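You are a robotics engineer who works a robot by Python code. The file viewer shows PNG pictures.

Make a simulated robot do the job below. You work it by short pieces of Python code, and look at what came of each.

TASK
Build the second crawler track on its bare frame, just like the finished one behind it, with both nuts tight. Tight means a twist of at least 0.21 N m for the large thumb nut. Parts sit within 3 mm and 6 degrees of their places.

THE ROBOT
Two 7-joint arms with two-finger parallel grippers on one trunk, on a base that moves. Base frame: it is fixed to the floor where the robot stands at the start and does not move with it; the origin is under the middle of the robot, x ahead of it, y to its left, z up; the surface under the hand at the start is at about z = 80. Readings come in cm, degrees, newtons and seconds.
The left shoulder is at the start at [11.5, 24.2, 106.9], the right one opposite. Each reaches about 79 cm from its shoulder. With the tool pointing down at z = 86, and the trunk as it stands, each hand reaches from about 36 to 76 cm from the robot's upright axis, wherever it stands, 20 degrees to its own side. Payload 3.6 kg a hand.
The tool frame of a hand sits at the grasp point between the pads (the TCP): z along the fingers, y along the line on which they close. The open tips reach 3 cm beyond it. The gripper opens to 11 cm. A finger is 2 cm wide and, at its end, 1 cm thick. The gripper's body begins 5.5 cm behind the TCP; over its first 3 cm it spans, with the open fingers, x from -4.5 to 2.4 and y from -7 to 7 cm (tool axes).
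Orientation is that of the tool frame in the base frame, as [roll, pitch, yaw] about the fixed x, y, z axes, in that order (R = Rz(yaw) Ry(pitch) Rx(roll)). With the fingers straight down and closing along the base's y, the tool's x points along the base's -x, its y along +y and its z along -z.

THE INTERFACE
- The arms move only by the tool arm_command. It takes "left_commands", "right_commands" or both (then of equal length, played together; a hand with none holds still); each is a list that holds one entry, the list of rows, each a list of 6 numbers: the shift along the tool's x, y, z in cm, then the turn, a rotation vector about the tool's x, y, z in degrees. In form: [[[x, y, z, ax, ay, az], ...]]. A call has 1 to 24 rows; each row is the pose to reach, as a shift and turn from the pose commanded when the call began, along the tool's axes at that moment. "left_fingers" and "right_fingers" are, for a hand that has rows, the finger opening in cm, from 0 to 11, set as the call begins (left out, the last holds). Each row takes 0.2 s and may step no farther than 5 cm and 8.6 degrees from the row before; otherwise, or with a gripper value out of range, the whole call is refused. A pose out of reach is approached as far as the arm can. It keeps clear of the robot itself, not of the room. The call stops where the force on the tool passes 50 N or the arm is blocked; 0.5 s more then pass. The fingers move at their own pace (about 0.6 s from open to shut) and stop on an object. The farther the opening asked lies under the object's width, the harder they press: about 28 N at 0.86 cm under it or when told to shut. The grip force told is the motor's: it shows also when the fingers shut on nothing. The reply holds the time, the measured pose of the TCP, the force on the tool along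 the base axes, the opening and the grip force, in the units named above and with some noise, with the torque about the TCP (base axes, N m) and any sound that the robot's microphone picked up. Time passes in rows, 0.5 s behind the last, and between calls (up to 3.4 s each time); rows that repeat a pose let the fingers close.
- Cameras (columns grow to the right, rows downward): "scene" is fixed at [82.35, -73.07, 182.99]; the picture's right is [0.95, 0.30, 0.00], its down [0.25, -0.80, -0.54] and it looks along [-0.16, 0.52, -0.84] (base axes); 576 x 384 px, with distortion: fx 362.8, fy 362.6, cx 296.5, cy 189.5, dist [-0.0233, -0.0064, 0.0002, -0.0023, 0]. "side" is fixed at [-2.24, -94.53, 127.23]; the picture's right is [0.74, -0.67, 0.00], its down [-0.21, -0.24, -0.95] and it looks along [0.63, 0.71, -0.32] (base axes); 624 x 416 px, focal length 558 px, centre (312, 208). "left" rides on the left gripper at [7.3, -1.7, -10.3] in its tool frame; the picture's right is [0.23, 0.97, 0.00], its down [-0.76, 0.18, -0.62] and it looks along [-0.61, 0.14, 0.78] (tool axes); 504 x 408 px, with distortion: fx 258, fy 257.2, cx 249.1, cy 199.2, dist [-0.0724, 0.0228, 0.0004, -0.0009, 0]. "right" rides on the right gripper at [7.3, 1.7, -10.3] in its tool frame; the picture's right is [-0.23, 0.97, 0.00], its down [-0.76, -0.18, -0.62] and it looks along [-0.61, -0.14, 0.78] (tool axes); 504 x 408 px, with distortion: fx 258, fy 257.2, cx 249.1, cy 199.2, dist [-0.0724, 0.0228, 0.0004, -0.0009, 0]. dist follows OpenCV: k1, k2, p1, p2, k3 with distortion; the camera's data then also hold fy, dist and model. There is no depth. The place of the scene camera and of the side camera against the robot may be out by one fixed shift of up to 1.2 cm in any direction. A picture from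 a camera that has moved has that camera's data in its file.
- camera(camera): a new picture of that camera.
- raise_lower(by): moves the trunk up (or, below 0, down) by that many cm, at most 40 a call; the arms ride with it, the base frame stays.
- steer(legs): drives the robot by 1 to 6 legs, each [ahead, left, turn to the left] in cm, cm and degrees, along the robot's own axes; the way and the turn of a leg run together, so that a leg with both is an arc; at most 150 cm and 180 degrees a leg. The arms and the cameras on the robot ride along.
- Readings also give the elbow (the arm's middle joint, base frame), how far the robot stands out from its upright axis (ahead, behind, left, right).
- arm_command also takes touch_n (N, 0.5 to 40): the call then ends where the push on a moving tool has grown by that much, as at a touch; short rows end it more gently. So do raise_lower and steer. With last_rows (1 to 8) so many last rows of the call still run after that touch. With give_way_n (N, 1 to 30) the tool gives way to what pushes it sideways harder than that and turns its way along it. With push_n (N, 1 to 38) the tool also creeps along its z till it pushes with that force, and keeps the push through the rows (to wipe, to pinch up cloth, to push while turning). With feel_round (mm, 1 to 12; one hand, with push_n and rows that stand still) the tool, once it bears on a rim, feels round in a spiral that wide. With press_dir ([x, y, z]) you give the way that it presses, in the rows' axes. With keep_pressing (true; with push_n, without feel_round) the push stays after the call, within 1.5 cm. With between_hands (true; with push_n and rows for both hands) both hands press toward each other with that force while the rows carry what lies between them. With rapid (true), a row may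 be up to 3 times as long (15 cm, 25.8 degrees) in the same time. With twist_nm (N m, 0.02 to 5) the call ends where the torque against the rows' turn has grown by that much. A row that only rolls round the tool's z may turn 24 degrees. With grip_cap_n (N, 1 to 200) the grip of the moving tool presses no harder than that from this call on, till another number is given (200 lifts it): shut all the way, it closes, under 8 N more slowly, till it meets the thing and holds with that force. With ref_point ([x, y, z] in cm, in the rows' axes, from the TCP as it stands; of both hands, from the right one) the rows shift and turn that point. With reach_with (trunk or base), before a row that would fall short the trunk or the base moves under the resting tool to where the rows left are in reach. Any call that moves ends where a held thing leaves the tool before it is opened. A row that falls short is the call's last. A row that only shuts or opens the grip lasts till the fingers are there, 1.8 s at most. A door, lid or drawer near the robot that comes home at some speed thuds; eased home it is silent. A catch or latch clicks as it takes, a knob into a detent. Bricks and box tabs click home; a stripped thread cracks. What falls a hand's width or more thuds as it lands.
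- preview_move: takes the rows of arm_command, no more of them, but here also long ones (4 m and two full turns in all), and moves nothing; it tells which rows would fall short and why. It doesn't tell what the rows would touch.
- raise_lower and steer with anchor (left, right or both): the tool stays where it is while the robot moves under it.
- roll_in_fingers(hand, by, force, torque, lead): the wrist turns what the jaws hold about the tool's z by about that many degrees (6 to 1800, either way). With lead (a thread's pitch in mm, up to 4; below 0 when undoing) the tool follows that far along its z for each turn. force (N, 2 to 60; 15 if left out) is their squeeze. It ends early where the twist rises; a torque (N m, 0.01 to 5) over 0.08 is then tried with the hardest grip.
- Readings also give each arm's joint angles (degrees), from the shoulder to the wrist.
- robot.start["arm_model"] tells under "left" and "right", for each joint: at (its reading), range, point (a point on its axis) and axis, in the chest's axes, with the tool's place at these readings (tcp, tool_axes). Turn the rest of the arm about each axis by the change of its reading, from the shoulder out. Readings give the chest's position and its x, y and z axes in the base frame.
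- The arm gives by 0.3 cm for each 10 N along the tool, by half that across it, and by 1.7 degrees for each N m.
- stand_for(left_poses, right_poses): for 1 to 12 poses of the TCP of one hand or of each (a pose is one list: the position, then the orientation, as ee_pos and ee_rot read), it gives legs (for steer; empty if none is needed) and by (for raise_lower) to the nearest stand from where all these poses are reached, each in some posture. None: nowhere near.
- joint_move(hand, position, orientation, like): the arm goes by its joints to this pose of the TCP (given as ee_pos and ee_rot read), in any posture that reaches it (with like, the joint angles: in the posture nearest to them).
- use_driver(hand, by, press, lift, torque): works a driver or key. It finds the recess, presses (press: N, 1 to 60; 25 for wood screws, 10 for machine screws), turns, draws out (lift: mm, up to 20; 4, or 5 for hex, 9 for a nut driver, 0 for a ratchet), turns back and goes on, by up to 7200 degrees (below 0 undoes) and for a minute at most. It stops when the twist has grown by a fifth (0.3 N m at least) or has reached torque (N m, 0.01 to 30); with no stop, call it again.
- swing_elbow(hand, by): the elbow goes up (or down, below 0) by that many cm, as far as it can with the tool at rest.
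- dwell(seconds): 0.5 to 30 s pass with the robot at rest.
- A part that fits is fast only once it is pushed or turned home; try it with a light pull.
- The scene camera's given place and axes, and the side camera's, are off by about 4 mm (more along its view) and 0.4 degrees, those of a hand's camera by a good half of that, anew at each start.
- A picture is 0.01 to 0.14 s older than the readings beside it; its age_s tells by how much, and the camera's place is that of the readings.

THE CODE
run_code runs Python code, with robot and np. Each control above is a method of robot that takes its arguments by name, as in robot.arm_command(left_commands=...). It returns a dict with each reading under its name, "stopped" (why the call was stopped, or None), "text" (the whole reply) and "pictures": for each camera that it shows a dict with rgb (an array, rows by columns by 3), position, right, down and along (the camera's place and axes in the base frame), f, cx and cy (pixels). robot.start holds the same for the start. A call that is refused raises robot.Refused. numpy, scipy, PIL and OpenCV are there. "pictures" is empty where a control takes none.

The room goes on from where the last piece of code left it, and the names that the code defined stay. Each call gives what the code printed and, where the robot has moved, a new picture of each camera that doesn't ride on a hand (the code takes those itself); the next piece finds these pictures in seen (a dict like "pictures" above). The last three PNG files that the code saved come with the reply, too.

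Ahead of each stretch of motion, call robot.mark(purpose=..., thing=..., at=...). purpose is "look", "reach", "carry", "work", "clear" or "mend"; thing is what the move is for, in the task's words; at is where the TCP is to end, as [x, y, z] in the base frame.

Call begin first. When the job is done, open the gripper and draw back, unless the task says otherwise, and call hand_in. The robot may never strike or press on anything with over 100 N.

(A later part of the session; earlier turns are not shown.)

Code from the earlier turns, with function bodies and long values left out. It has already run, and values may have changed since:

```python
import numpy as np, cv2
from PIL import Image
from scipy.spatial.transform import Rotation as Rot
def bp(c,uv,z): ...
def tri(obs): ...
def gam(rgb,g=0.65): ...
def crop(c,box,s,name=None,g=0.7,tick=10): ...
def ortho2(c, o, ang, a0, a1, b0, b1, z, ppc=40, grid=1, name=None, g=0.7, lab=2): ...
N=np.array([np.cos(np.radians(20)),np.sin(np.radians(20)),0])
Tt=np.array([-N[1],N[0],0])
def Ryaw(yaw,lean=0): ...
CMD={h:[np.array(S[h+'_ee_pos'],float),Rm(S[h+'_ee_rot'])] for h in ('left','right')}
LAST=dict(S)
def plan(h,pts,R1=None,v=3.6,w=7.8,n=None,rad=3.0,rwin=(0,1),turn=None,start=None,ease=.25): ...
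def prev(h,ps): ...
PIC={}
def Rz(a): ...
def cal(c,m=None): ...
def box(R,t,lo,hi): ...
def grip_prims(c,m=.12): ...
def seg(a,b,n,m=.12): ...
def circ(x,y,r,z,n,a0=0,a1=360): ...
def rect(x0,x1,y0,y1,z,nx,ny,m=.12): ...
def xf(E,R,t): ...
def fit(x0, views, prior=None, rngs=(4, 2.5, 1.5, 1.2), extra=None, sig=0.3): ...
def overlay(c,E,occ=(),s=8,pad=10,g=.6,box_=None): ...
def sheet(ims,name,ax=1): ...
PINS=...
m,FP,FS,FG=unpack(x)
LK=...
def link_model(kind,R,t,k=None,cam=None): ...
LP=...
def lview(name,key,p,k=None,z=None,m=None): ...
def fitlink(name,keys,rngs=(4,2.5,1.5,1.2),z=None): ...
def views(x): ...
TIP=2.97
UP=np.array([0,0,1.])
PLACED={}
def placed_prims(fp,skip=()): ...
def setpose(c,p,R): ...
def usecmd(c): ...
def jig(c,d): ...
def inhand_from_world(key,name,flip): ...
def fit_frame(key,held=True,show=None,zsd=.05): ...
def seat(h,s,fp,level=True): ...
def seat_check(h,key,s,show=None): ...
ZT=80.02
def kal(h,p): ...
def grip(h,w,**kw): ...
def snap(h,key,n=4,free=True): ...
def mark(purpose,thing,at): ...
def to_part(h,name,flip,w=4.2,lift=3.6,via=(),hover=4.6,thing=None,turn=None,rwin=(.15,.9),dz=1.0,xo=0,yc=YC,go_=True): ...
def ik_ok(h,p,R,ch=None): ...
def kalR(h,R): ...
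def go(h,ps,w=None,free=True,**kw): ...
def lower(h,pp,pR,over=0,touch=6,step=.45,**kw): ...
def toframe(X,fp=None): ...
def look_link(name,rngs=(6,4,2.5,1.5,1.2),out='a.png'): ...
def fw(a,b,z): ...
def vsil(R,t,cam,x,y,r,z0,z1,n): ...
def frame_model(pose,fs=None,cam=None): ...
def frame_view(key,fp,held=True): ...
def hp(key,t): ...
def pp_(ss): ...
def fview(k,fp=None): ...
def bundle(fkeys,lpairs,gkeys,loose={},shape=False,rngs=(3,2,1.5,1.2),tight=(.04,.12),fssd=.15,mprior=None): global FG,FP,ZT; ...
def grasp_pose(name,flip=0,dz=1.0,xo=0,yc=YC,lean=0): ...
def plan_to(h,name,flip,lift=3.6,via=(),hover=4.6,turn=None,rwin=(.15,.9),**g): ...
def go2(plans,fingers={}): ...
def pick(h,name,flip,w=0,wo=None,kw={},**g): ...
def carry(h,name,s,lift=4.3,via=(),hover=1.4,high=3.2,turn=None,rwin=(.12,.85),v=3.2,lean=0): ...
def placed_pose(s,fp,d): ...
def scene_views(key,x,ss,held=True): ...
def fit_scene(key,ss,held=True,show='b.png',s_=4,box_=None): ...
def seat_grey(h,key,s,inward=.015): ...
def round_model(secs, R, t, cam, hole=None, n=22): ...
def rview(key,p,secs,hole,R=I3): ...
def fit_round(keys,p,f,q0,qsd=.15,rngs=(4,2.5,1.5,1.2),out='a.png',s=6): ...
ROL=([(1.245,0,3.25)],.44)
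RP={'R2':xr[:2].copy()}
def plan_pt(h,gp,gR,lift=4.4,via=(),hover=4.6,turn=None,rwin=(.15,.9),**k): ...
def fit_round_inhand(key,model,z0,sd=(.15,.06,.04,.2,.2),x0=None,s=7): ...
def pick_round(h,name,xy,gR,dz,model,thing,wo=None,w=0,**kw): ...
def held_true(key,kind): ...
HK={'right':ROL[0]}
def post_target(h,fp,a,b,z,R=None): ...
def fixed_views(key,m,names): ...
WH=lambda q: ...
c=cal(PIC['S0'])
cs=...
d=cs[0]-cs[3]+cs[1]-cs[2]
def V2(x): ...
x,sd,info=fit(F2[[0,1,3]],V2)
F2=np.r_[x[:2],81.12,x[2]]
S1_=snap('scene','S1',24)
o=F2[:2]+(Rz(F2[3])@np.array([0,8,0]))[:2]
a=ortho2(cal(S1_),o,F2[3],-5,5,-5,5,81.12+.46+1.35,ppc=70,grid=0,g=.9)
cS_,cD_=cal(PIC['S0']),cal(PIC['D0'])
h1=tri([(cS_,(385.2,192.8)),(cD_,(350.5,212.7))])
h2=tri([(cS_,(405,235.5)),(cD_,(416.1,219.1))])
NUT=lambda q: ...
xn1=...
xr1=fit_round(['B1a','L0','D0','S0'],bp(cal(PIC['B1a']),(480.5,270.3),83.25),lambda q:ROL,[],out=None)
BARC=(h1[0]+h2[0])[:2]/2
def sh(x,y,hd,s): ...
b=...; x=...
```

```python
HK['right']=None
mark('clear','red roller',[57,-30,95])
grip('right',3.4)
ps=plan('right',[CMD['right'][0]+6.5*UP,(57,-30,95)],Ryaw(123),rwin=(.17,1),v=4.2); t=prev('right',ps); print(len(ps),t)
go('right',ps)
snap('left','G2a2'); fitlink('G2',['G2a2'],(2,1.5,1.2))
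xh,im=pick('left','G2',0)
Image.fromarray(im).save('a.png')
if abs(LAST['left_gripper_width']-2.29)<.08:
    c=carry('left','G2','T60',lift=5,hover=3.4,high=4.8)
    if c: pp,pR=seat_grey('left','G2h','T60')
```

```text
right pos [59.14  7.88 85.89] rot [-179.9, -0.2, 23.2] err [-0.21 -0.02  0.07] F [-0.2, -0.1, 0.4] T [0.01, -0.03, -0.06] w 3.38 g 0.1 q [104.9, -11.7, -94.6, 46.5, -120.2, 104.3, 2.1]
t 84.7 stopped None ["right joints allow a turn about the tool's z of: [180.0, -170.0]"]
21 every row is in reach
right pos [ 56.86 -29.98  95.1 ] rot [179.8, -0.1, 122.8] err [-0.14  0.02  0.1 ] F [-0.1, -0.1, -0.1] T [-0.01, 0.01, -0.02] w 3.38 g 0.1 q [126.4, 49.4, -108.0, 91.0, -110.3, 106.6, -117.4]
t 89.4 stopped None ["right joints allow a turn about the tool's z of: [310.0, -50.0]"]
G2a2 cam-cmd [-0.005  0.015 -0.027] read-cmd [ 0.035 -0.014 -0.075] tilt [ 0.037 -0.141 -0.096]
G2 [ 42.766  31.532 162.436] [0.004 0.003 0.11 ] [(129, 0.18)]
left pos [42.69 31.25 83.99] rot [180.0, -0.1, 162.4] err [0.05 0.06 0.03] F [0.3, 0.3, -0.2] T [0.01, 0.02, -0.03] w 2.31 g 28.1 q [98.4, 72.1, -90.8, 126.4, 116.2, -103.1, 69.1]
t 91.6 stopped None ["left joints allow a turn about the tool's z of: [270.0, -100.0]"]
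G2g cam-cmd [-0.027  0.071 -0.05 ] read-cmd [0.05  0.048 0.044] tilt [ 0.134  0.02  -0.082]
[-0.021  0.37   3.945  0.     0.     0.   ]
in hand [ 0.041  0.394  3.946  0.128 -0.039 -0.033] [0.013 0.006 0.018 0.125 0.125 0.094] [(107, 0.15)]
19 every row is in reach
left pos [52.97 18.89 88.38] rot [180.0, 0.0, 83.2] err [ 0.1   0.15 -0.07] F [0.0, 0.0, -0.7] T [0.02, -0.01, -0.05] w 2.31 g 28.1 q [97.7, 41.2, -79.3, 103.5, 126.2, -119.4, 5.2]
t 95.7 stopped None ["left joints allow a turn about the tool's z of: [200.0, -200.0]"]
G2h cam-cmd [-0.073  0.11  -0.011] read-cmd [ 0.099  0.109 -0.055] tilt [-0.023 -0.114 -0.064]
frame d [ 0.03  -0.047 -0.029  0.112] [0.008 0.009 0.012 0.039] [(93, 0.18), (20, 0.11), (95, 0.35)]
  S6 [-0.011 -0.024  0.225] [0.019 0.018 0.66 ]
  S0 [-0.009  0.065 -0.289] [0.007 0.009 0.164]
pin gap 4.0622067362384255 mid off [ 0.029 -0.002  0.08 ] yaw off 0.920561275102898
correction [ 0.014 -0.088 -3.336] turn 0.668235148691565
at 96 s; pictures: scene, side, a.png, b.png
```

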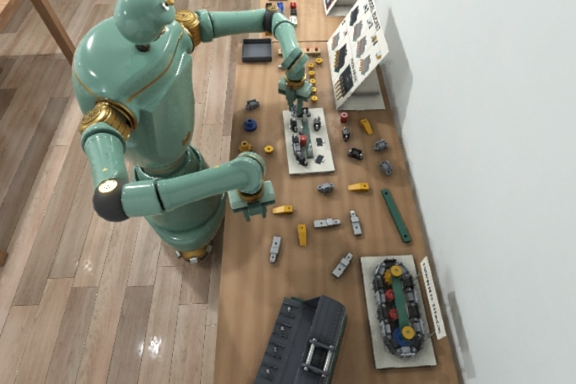

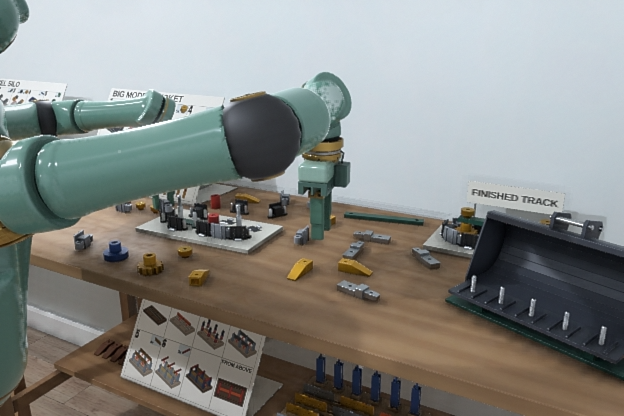

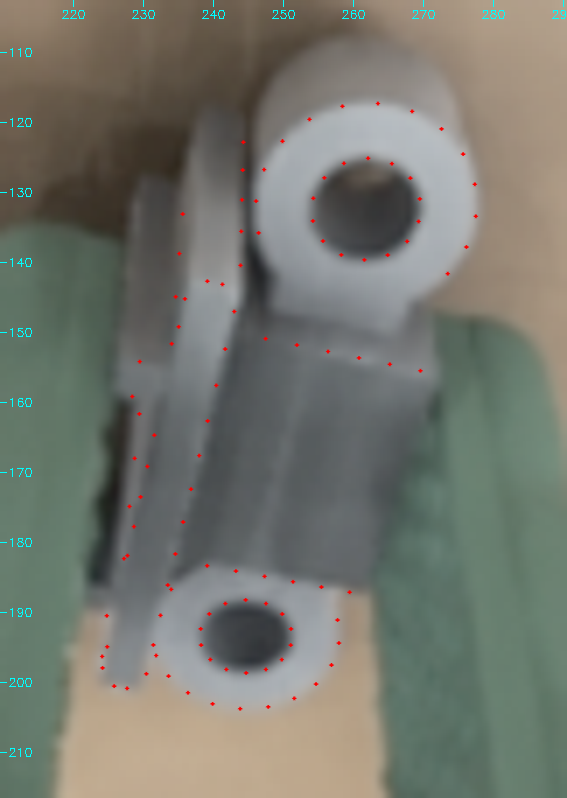

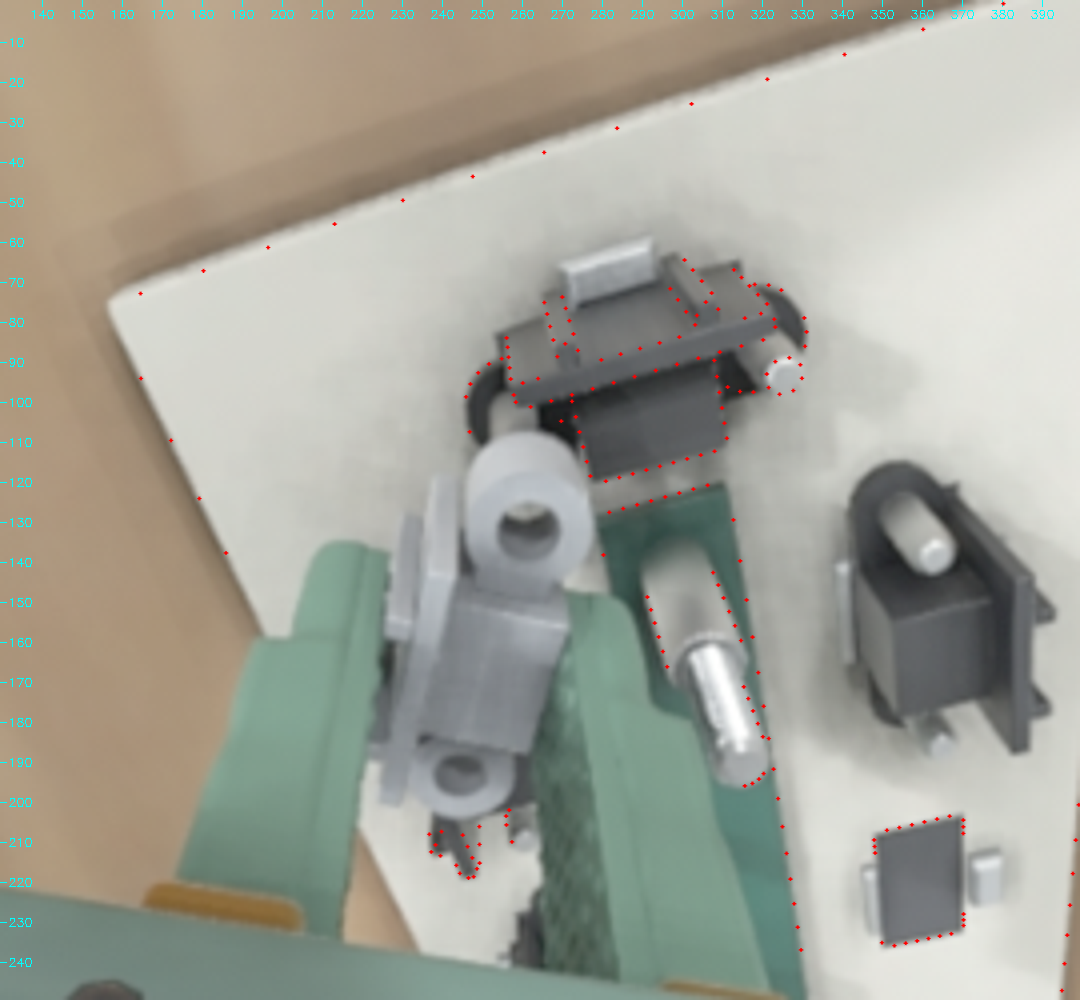

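```python
r=lower('left',pp,pR,over=.0,touch=7,step=.4)
c=snap('left','G2s',free=False); x=seat_check('left','G2s','T60'); crop(c,(170,40,350,240),5,'a.png',g=.7)
for ln in (-6,-4,4,6):
    gp,gR=grasp_pose('G1',0,lean=ln); print(ln,ik_ok('left',gp,gR),ik_ok('left',gp+4.6*UP,gR),ik_ok('left',gp+3.6*UP,gR))
```

```text
left pos [52.97 18.67 85.16] rot [-180.0, -0.1, 83.8] err [ 0.09 -0.02  0.06] F [0.1, 1.4, 2.6] T [0.02, 0.0, 0.0] w 2.31 g 28.0 q [93.1, 40.9, -79.2, 103.1, 120.4, -116.2, 3.5]
t 98.0 stopped None ["left joints allow a turn about the tool's z of: [200.0, -200.0]"]
height over seat 0.061245836272817655
G2s cam-cmd [ 0.135 -0.096  0.039] read-cmd [ 0.085 -0.023  0.061] tilt [ 0.019 -0.019 -0.122]
frame d [-0.001  0.011 -0.072  0.234] [(69, 0.15)] link in slot (along,out,up) [-0.017 -0.054  0.123] yaw 0.4298414518078175
-6 25.40249606760096 25.04761034026551 25.053442130914064
-4 24.8689891571402 24.518635720489204 24.521929905949285
4 22.89704522532591 22.516028867158443 22.519615997280088
6 22.45311469363953 22.050812609494116 22.057436741115428
at 98 s; pictures: scene, side, a.png
```

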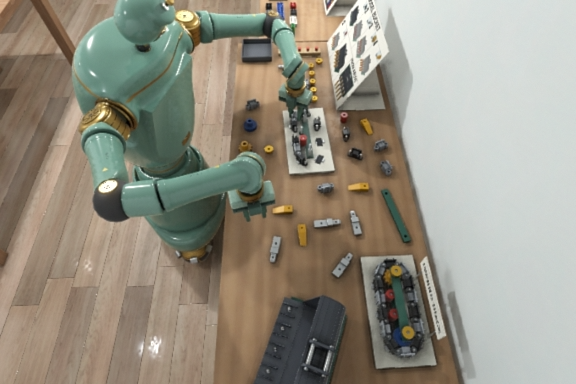

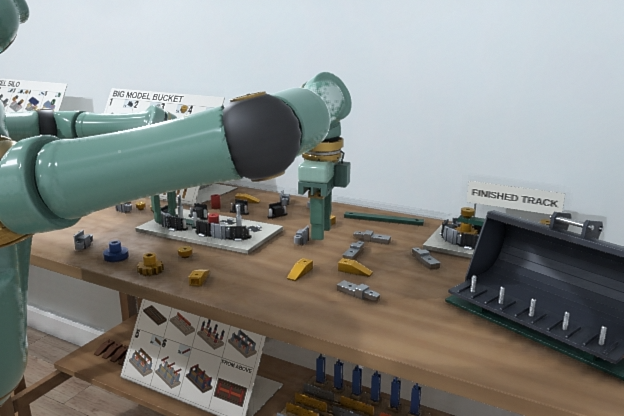

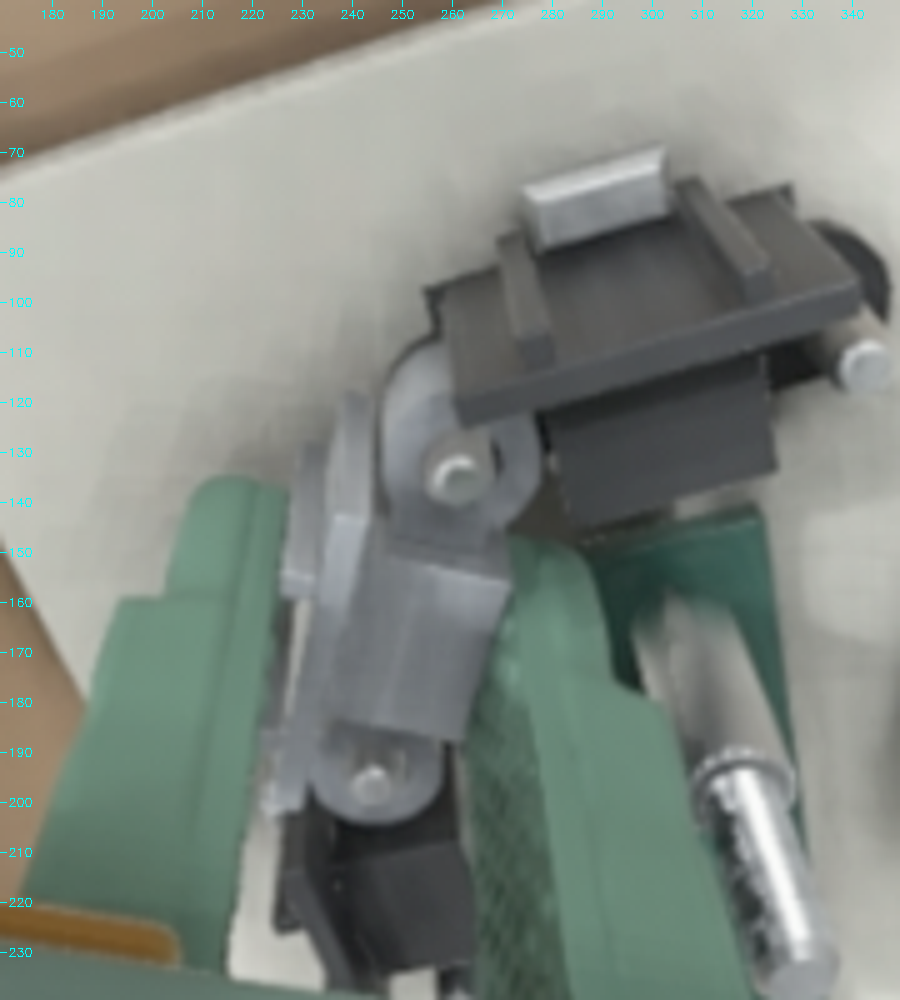

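```python
PLACED['T60']='G2'
mark('clear','grey track link',CMD['left'][0]+3.6*UP)
grip('left',3.0)
ps,ok,g=plan_to('left','G1',0,lift=4.2,rwin=(.25,.9),lean=-5.5)
if ok:
    mark('reach','grey track link',g); go('left',ps); snap('left','G1a'); look_link('G1')
```

```text
left pos [53.03 18.76 85.04] rot [-180.0, -0.1, 83.8] err [ 0.15  0.07 -0.06] F [0.6, 0.5, -0.7] T [0.04, -0.02, 0.04] w 3.0 g 0.1 q [93.0, 40.8, -79.3, 103.0, 120.3, -116.2, 3.4]
t 98.6 stopped None ["left joints allow a turn about the tool's z of: [200.0, -200.0]"]
left 12 every row is in reach
left pos [35.09 21.14 88.53] rot [179.9, 5.6, 40.3] err [ 0.22  0.   -0.03] F [-0.2, -0.2, -0.3] T [0.02, 0.0, 0.01] w 3.0 g 0.0 q [90.8, 60.5, -72.1, 142.6, 134.1, -118.0, -18.4]
t 101.3 stopped None ["left joints allow a turn about the tool's z of: [180.0, -220.0]"]
G1a cam-cmd [ 0.019 -0.074  0.054] read-cmd [ 0.175  0.015 -0.034] tilt [-0.033  0.035 -0.12 ]
G1 [34.902 20.762 40.575] [0.003 0.003 0.105] [(131, 0.14)]
at 101 s; pictures: scene, side, a.png
```

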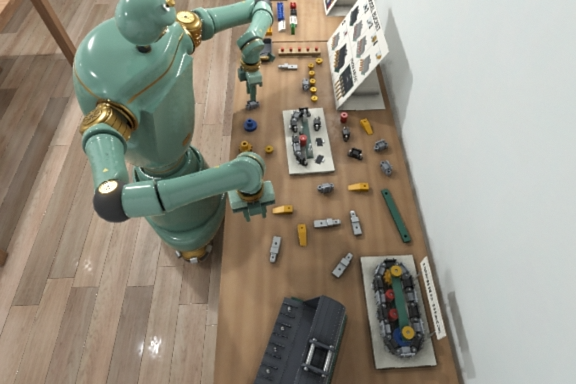

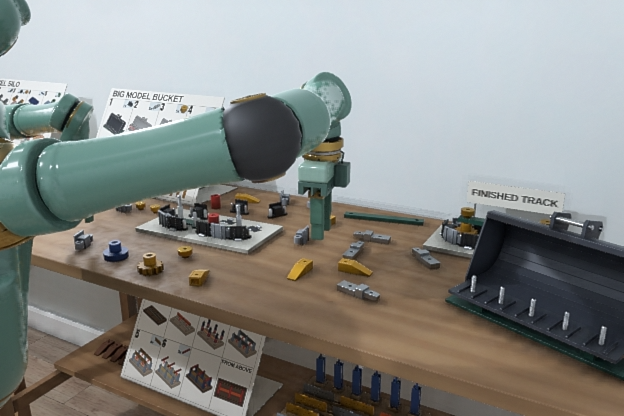

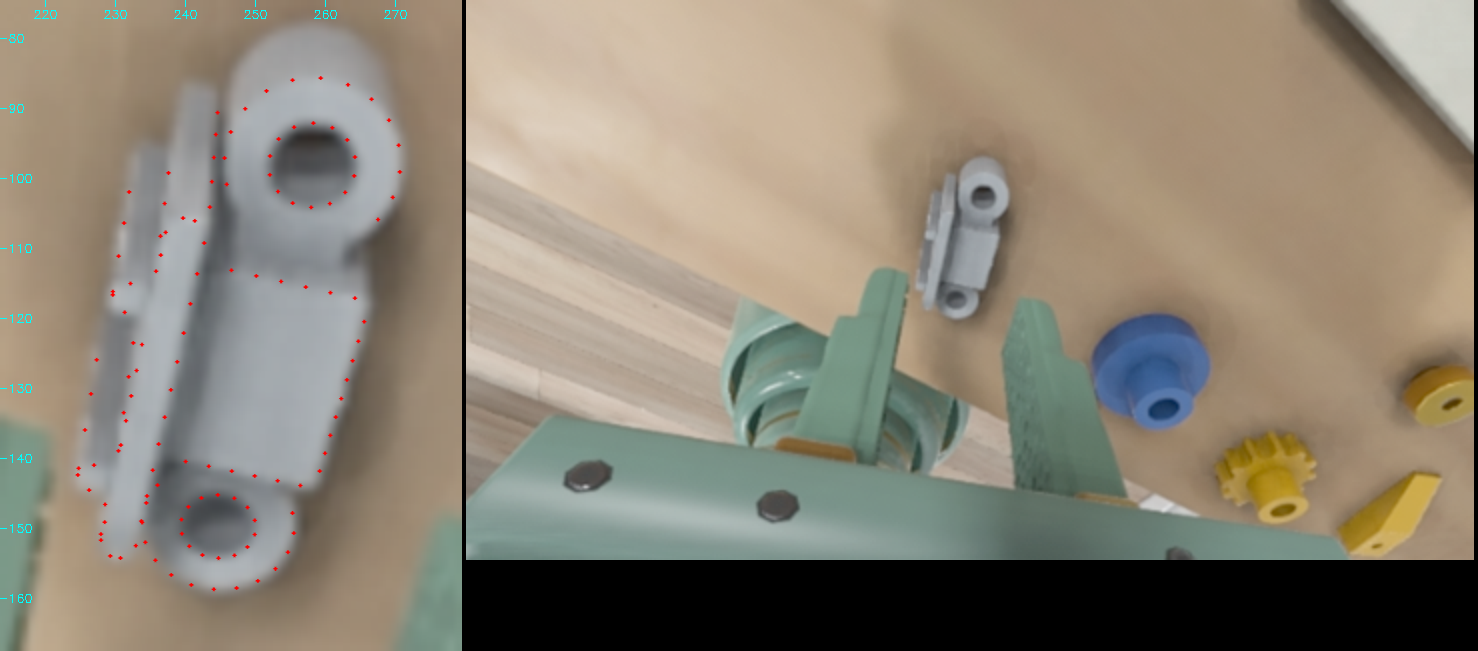

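```python
xh,im=pick('left','G1',0,wo=3.8,lean=-5.5)
Image.fromarray(im).save('a.png')
if abs(LAST['left_gripper_width']-2.29)<.08:
    c=carry('left','G1','T01',lift=5.2,hover=3.4,high=4.8,via=[fw(-1,15,90)],rwin=(.2,.8),lean=-5.5)
    if c: pp,pR=seat_grey('left','G1h','T01')
```

```text
left pos [34.82 21.05 84.06] rot [180.0, 5.6, 40.8] err [-0.02 -0.13  0.09] F [-0.2, -0.3, 0.2] T [0.0, -0.02, 0.0] w 2.32 g 28.3 q [81.4, 60.9, -73.5, 142.2, 121.9, -114.3, -22.0]
t 103.5 stopped None ["left joints allow a turn about the tool's z of: [180.0, -200.0]"]
G1g cam-cmd [-0.013  0.068  0.078] read-cmd [-0.014 -0.14   0.07 ] tilt [-0.158  0.177  0.26 ]
[0.161 0.37  3.992 0.    5.5   0.   ]
in hand [0.12  0.397 3.961 0.079 5.501 0.091] [0.014 0.006 0.02  0.122 0.121 0.103] [(106, 0.2)]
22 every row is in reach
left pos [43.   22.58 89.57] rot [180.0, 5.7, 13.1] err [0. 0. 0.] F [0.6, -0.2, 0.4] T [0.04, 0.0, -0.01] w 0.0 g 21.7 q [90.7, 54.6, -69.2, 124.1, 139.8, -128.9, -51.6]
t 106.2 stopped stopped in row 11 (left hand): the held thing left the tool; the commanded pose is now the measured one ["left joints allow a turn about the tool's z of: [140.0, -260.0]", 'stopped in row 11 (left hand): the held thing left the tool; the commanded pose is now the measured one']
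G1h cam-cmd [-0.035  0.01   0.014] read-cmd [ 0.035 -0.01  -0.014] tilt [-0.053  0.142  0.043]
frame d [-0.022  0.099 -0.001 -0.01 ] [0.023 0.028 0.1   0.076] [(16, 0.05), (0, None), (0, None)]
  S0 [0. 0. 0.] [0.06 0.05 1.  ]
  S1 [0. 0. 0.] [0.06 0.05 1.  ]
pin gap 4.000000000000002 mid off [-0.    -0.015  0.08 ] yaw off -5.684341886080802e-14
correction [16.239 -1.244 -4.449] turn -49.765310208049755
at 106 s; pictures: scene, side, a.png, b.png
```

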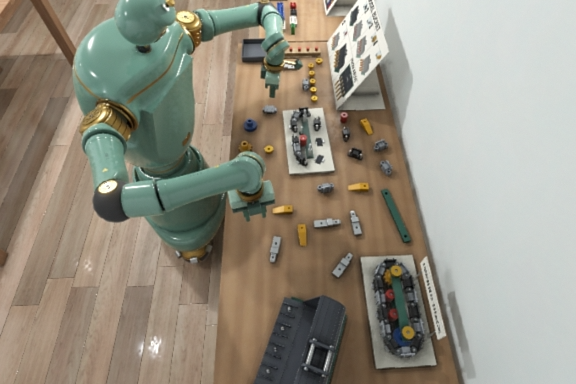

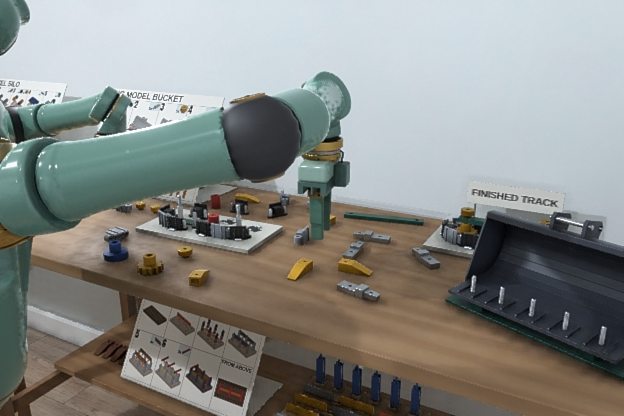

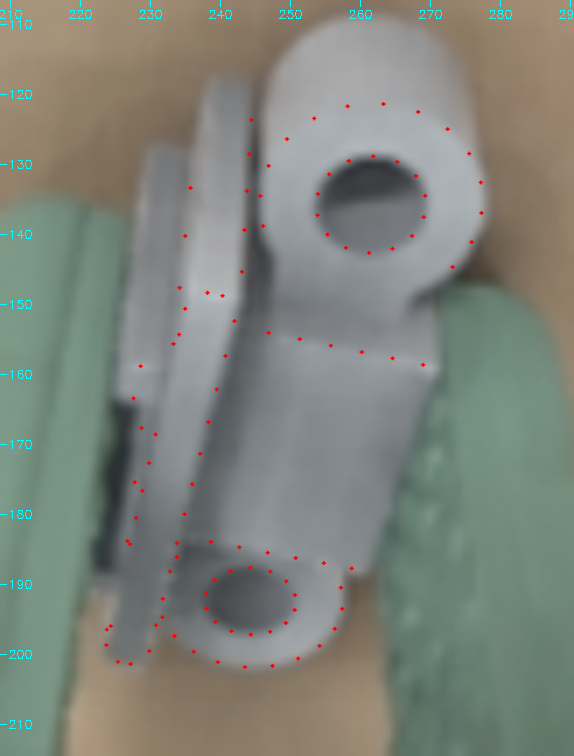

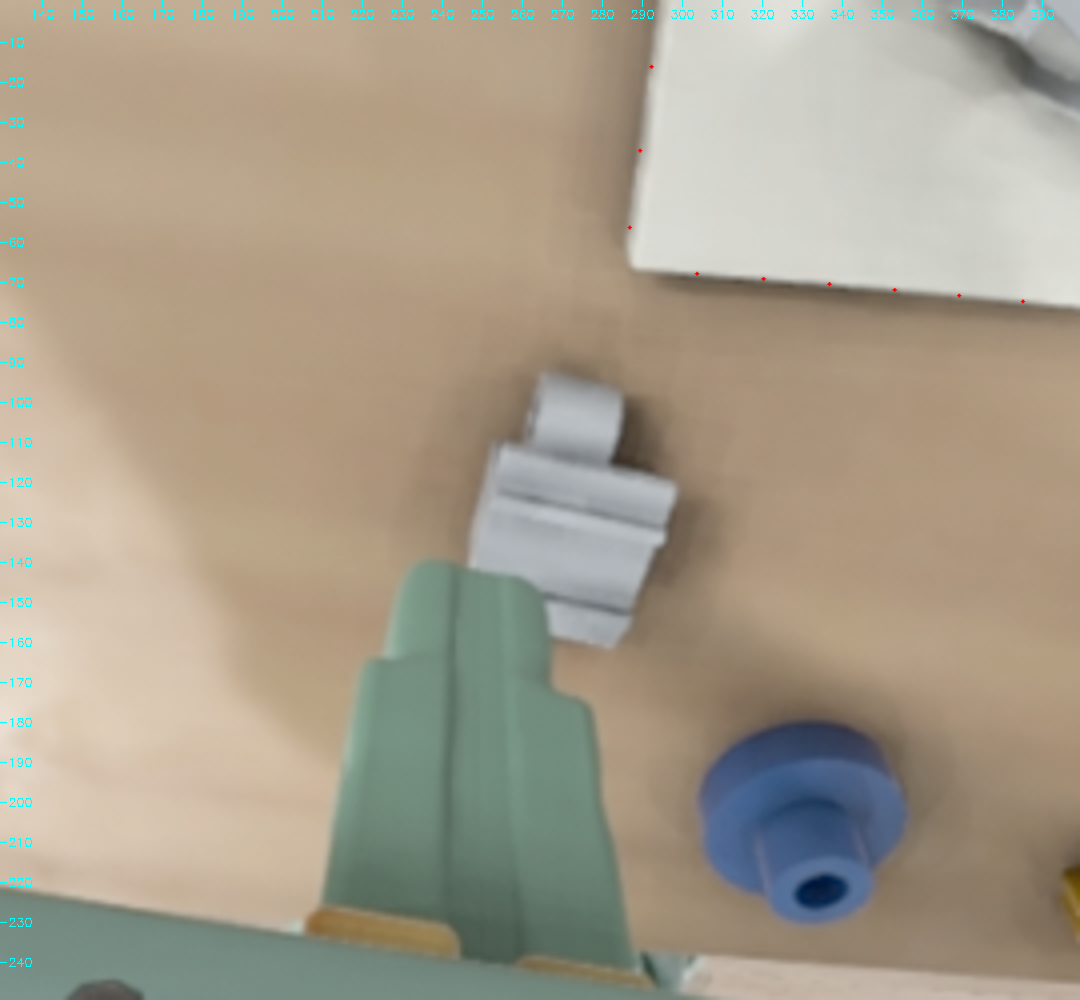

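```python
snap('scene','S2',8); snap('side','D2',8)
RX90=Rot.from_euler('x',90,degrees=True).as_matrix()   # link y -> up
def lying_model(p,cam):
    k=LK; R=Rz(p[2])@RX90; t=np.array([p[0],p[1],ZT-k['yi']])-R@np.array([0,0,1.5])
    Ls,y1,y2,y3,xg,wg,Hs,Lb,yi,Hb=[k[n] for n in 'Ls y1 y2 y3 xg wg Hs Lb yi Hb'.split()]
    _,occ=link_model('G',R,t,None,None); E=[]
    for z in (0,Hs): E+=[seg((-Ls,y2,z),(Ls,y2,z),10,.05),seg((-Ls,y1,z),(Ls,y1,z),10,.05)]
    for s in (1,-1):
        E+=[seg((s*Ls,y2,0),(s*Ls,y2,Hs),10,.05),seg((s*xg+wg,y3,0),(s*xg+wg,y3,Hs),6),seg((s*xg-wg,y3,0),(s*xg-wg,y3,Hs),6)]
        for z in (.36,k['He']): E.append(circ(2*s,0,k['ro'],z,8,*((-20,100) if s>0 else (80,200))))
    return xf(np.vstack(E),R,t),occ,R,t
def lyview(key,p):
    c=cal(PIC[key]); E,occ,R,t=lying_model(p,c); return c,E,occ+grip_prims(PIC[key],.1)
c=cal(PIC['G1h']); e=bp(c,[(254.3,111.5),(298.3,120.3),(283,161)],ZT+2.02); print(e,np.linalg.norm(e[0]-e[1]),np.linalg.norm(e[2]-e[1]))
ctr=(e[0]+e[2])/2; d=e[1]-e[2]; ang=np.degrees(np.arctan2(d[1],d[0])); print(ctr,ang)
ims=[]
for a in (ang,ang+180):
    x,sd,info=fit([ctr[0],ctr[1],a],lambda p:[lyview(k,p) for k in ('G1h','S2','D2')],None,(2.5,1.5,1.2)); print(x,info)
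    ims.append(np.hstack([overlay(*lyview('G1h',x),s=7,box_=(235,85,310,170)),cv2.resize(overlay(*lyview('D2',x),s=20,pad=5),(700,595))]))
    if a==ang: LY0=x
    else: LY1=x
sheet(ims,'a.png',0)
```

```text
[[43.448 22.361 82.021]
 [44.278 19.284 82.021]
 [40.745 18.403 82.021]] 3.186997284258825 3.640674459724959
[42.096 20.382 82.021] 13.999540943846124
[42.086 20.283 13.753] [(63, 0.23), (99, 0.27), (87, 0.34)]
[ 42.032  20.506 193.242] [(48, 0.2), (93, 0.45), (84, 0.57)]
at 106 s; pictures: a.png
```

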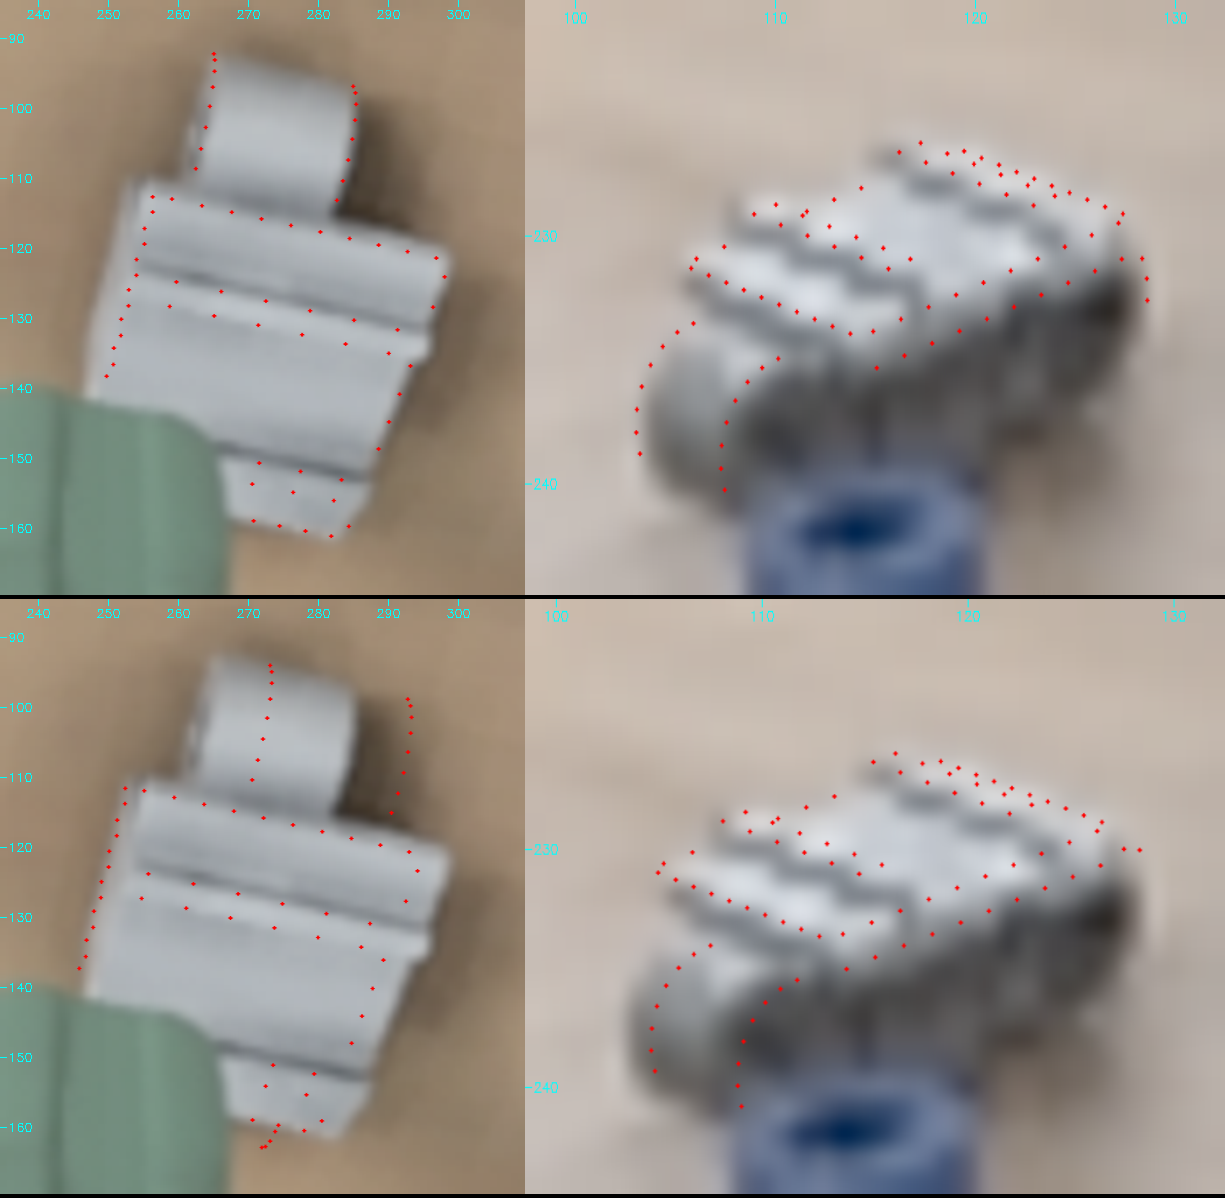

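```python
TH=40
def lying_grasp(p,u0=1.97,w0=1.2):
    _,_,R,t=lying_model(p,None); th=np.radians(TH); u=np.array([0,np.cos(th),np.sin(th)]); w=np.array([0,-np.sin(th),np.cos(th)])
    return t+R@((u0+TIP)*u+w0*w),Ryaw(p[2]+90,TH),R,t
gp,gR,Rl,tl=lying_grasp(LY0); print(gp,gR[:,2],Rl@np.array([0,np.cos(np.radians(TH)),np.sin(np.radians(TH))]))
pre=gp-3.0*gR[:,2]
ps=plan('left',[pre+np.array([0,.5,1.5]),pre],gR,rwin=(0,.95))
th_=gR.T@(tl-gp); Rh_=gR.T@Rl
Ru=Rz(LY0[2]); tu=np.array([41,24,ZT]); uR=Ru@Rh_.T; up=tu-uR@th_; print(up,uR[:,2])
ps2=plan('left',[gp+2.5*UP,up+2.5*UP,up],uR,start=(gp,gR),rwin=(.2,.8))
print(len(ps),len(ps2)); print(prev('left',ps)); print(prev('left',ps+[(gp,gR)]+ps2))
```

```text
[42.702 17.763 83.81 ] [-0.153  0.624 -0.766] [ 0.153 -0.624  0.766]
[40.284 26.927 84.096] [ 0.182 -0.744 -0.643]
18 26
every row is in reach
every row is in reach
at 106 s; pictures: scene, side
```

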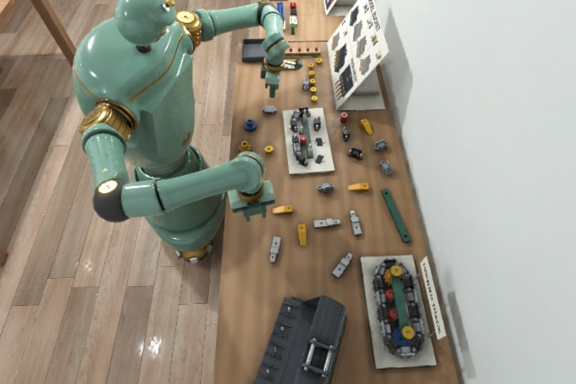

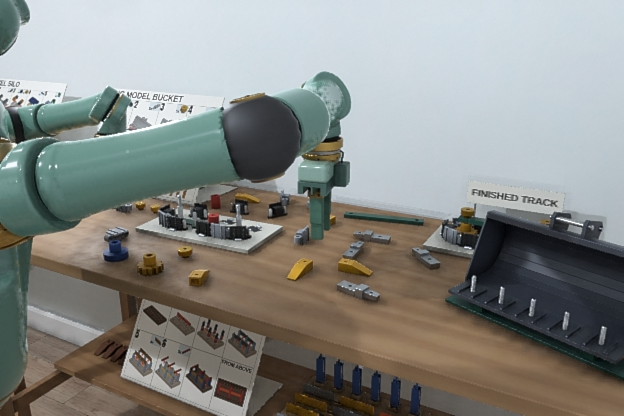

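```python
mark('mend','fallen grey track link',gp)
go('left',ps,5.2); c=snap('left','G1m')
x,sd,info=fit(LY0,lambda p:[lyview('G1m',p)],None,(4,2.5,1.5,1.2)); print(x,x-LY0,info); LY0=x
sheet([overlay(*lyview('G1m',x),s=7),np.array(Image.fromarray(gam(c['rgb'][:280])).resize((1008,560)))],'a.png')
```

```text
left pos [43.23 15.94 86.12] rot [-179.8, -39.9, 103.5] err [0.07 0.05 0.01] F [-1.1, 1.1, 0.2] T [-0.01, -0.01, 0.0] w 5.22 g 0.1 q [123.0, 14.0, -120.3, 107.6, 150.2, -124.8, 52.6]
t 110.1 stopped None ["left joints allow a turn about the tool's z of: [250.0, -150.0]"]
G1m cam-cmd [-0.032  0.051  0.042] read-cmd [ 0.056  0.015 -0.007] tilt [-0.074 -0.068 -0.187]
[42.012 20.329 13.489] [-0.074  0.046 -0.264] [(91, 0.38)]
at 110 s; pictures: scene, side, a.png
```

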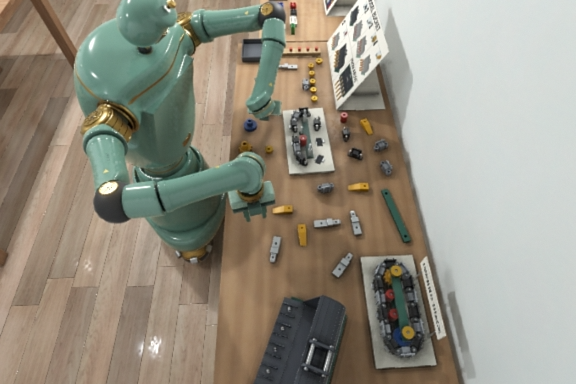

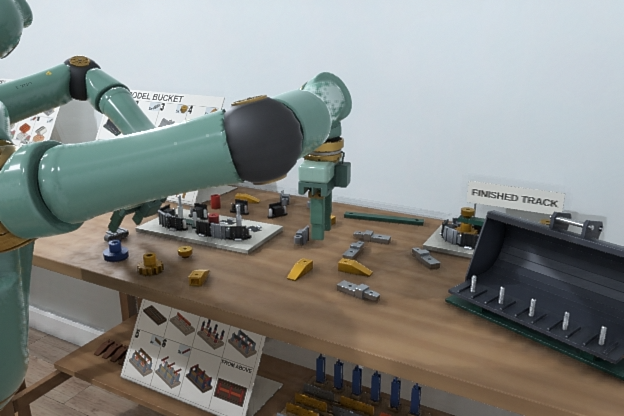

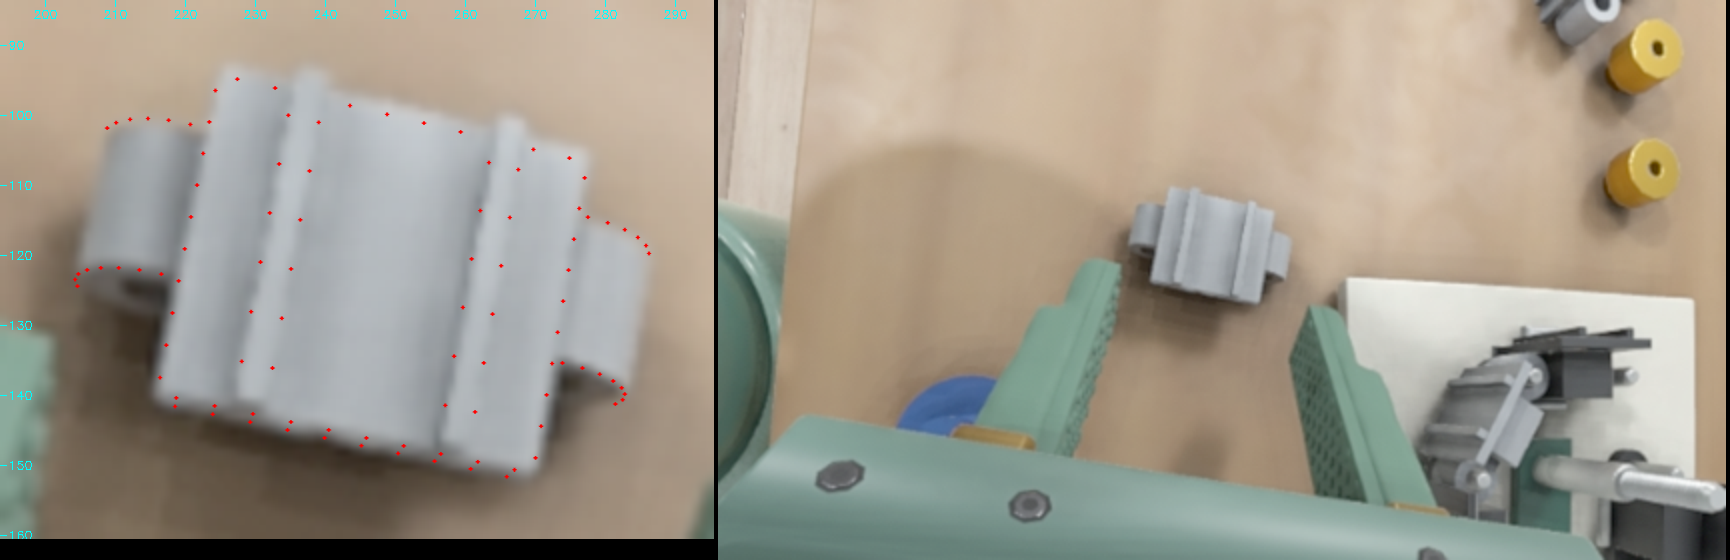

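```python
gp,gR,Rl,tl=lying_grasp(LY0,u0=2.0)
ps=plan('left',[gp-1.6*gR[:,2],gp],gR,n=6,rwin=(0,.5),rad=1.)
r=go('left',ps,touch_n=5)
if not r['stopped']:
    grip('left',0); c=snap('left','G1mg')
    x,sd,info=fit(LY0,lambda p:[lyview('G1mg',p)],None,(3,2.5,1.5,1.2)); print(x,x-LY0,info)
    sheet([overlay(*lyview('G1mg',x),s=7,pad=20)],'a.png')
```

```text
left pos [42.58 17.84 83.68] rot [-179.7, -39.9, 103.4] err [-0.04  0.05 -0.15] F [-0.2, -0.7, -0.5] T [0.0, 0.0, -0.01] w 5.22 g 0.0 q [119.9, 16.9, -121.6, 109.8, 144.9, -123.2, 52.7]
t 111.9 stopped None ["left joints allow a turn about the tool's z of: [250.0, -150.0]"]
left pos [42.6  17.88 83.75] rot [-179.6, -40.0, 103.3] err [-0.01  0.08 -0.05] F [-0.7, 0.1, 0.6] T [0.04, 0.02, 0.0] w 3.49 g 28.0 q [120.0, 16.9, -121.7, 109.9, 145.0, -123.2, 52.6]
t 112.9 stopped None ["left joints allow a turn about the tool's z of: [250.0, -150.0]"]
G1mg cam-cmd [ 0.05  -0.011 -0.09 ] read-cmd [-0.026  0.084 -0.023] tilt [-0.06   0.217  0.081]
[42.011 20.302 13.413] [-0.001 -0.027 -0.076] [(63, 0.32)]
at 113 s; pictures: scene, side, a.png
```

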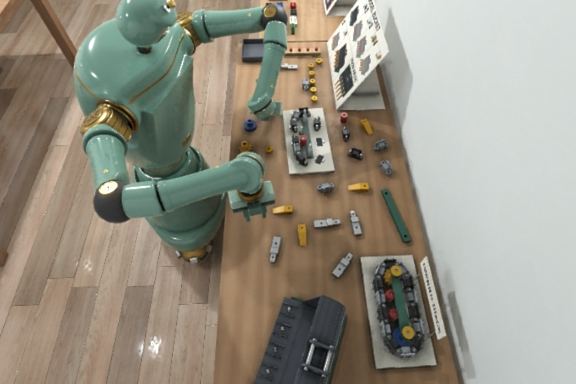

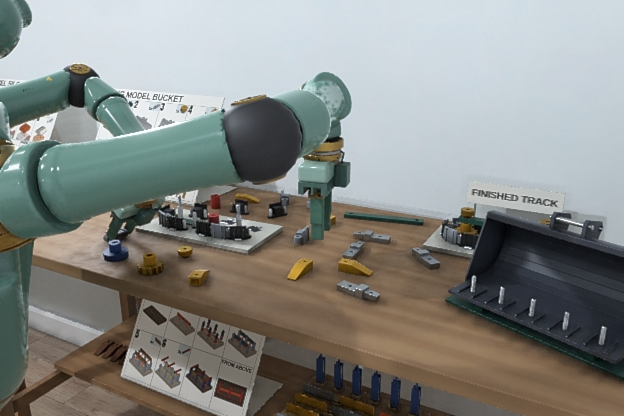

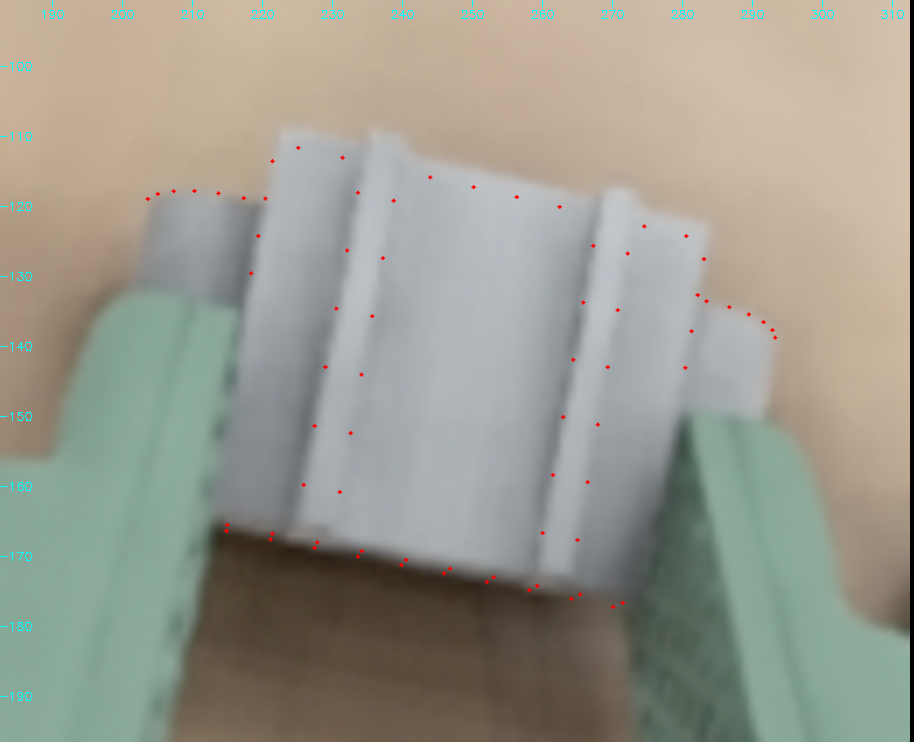

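```python
LY0=x; _,_,Rl,tl=lying_model(LY0,None); tl=tl-.08*UP
p0,R0_=CMD['left']; th_=R0_.T@(tl-p0); Rh_=R0_.T@Rl
cl=np.array([0,.3,1.4]); ct=th_+Rh_@cl
Ru=Rz(LY0[2]); tu=np.array([41,23.5,ZT]); uR=Ru@Rh_.T
c0=p0+R0_@ct; c1=tu+Ru@cl
pc=plan('left',[c0+2.4*UP,c1+2.0*UP,c1+.8*UP],uR,start=(c0,R0_),rwin=(.17,.92),rad=1.5,w=8.3)
ps=[(p-R@ct,R) for p,R in pc]
corn=np.array([(0,y,z) for y in (-.8,1.56) for z in (-.1,3.1)])
print(len(ps),[round(min((p+R@(th_+Rh_@k))[2] for k in corn)-79.9,1) for p,R in ps]); t=prev('left',ps); print(t)
if t.startswith('every'):
    mark('mend','fallen grey track link',tu-uR@th_); r=go('left',ps)
    c=snap('left','G1mh'); sheet([crop(PIC['G1mg'],(190,90,310,200),6),crop(c,(190,90,310,200),6)],'a.png')
```

```text
20 [np.float64(0.1), np.float64(0.2), np.float64(0.4), np.float64(0.7), np.float64(1.1), np.float64(1.3), np.float64(1.5), np.float64(1.7), np.float64(1.7), np.float64(1.7), np.float64(1.7), np.float64(1.6), np.float64(1.7), np.float64(1.7), np.float64(1.6), np.float64(1.4), np.float64(1.2), np.float64(1.0), np.float64(0.8), np.float64(0.8)]
every row is in reach
left pos [40.38 26.53 84.92] rot [-179.9, 49.7, 103.4] err [0.07 0.05 0.04] F [-0.5, -1.0, -1.6] T [0.0, 0.01, 0.0] w 3.49 g 28.0 q [84.9, 91.1, -90.1, 127.8, 135.9, -47.4, -52.8]
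t 117.0 stopped None ["left joints allow a turn about the tool's z of: [110.0, -220.0]"]
G1mh cam-cmd [-0.001 -0.037  0.11 ] read-cmd [0.059 0.05  0.009] tilt [0.259 0.079 0.065]
at 117 s; pictures: scene, side, a.png
```

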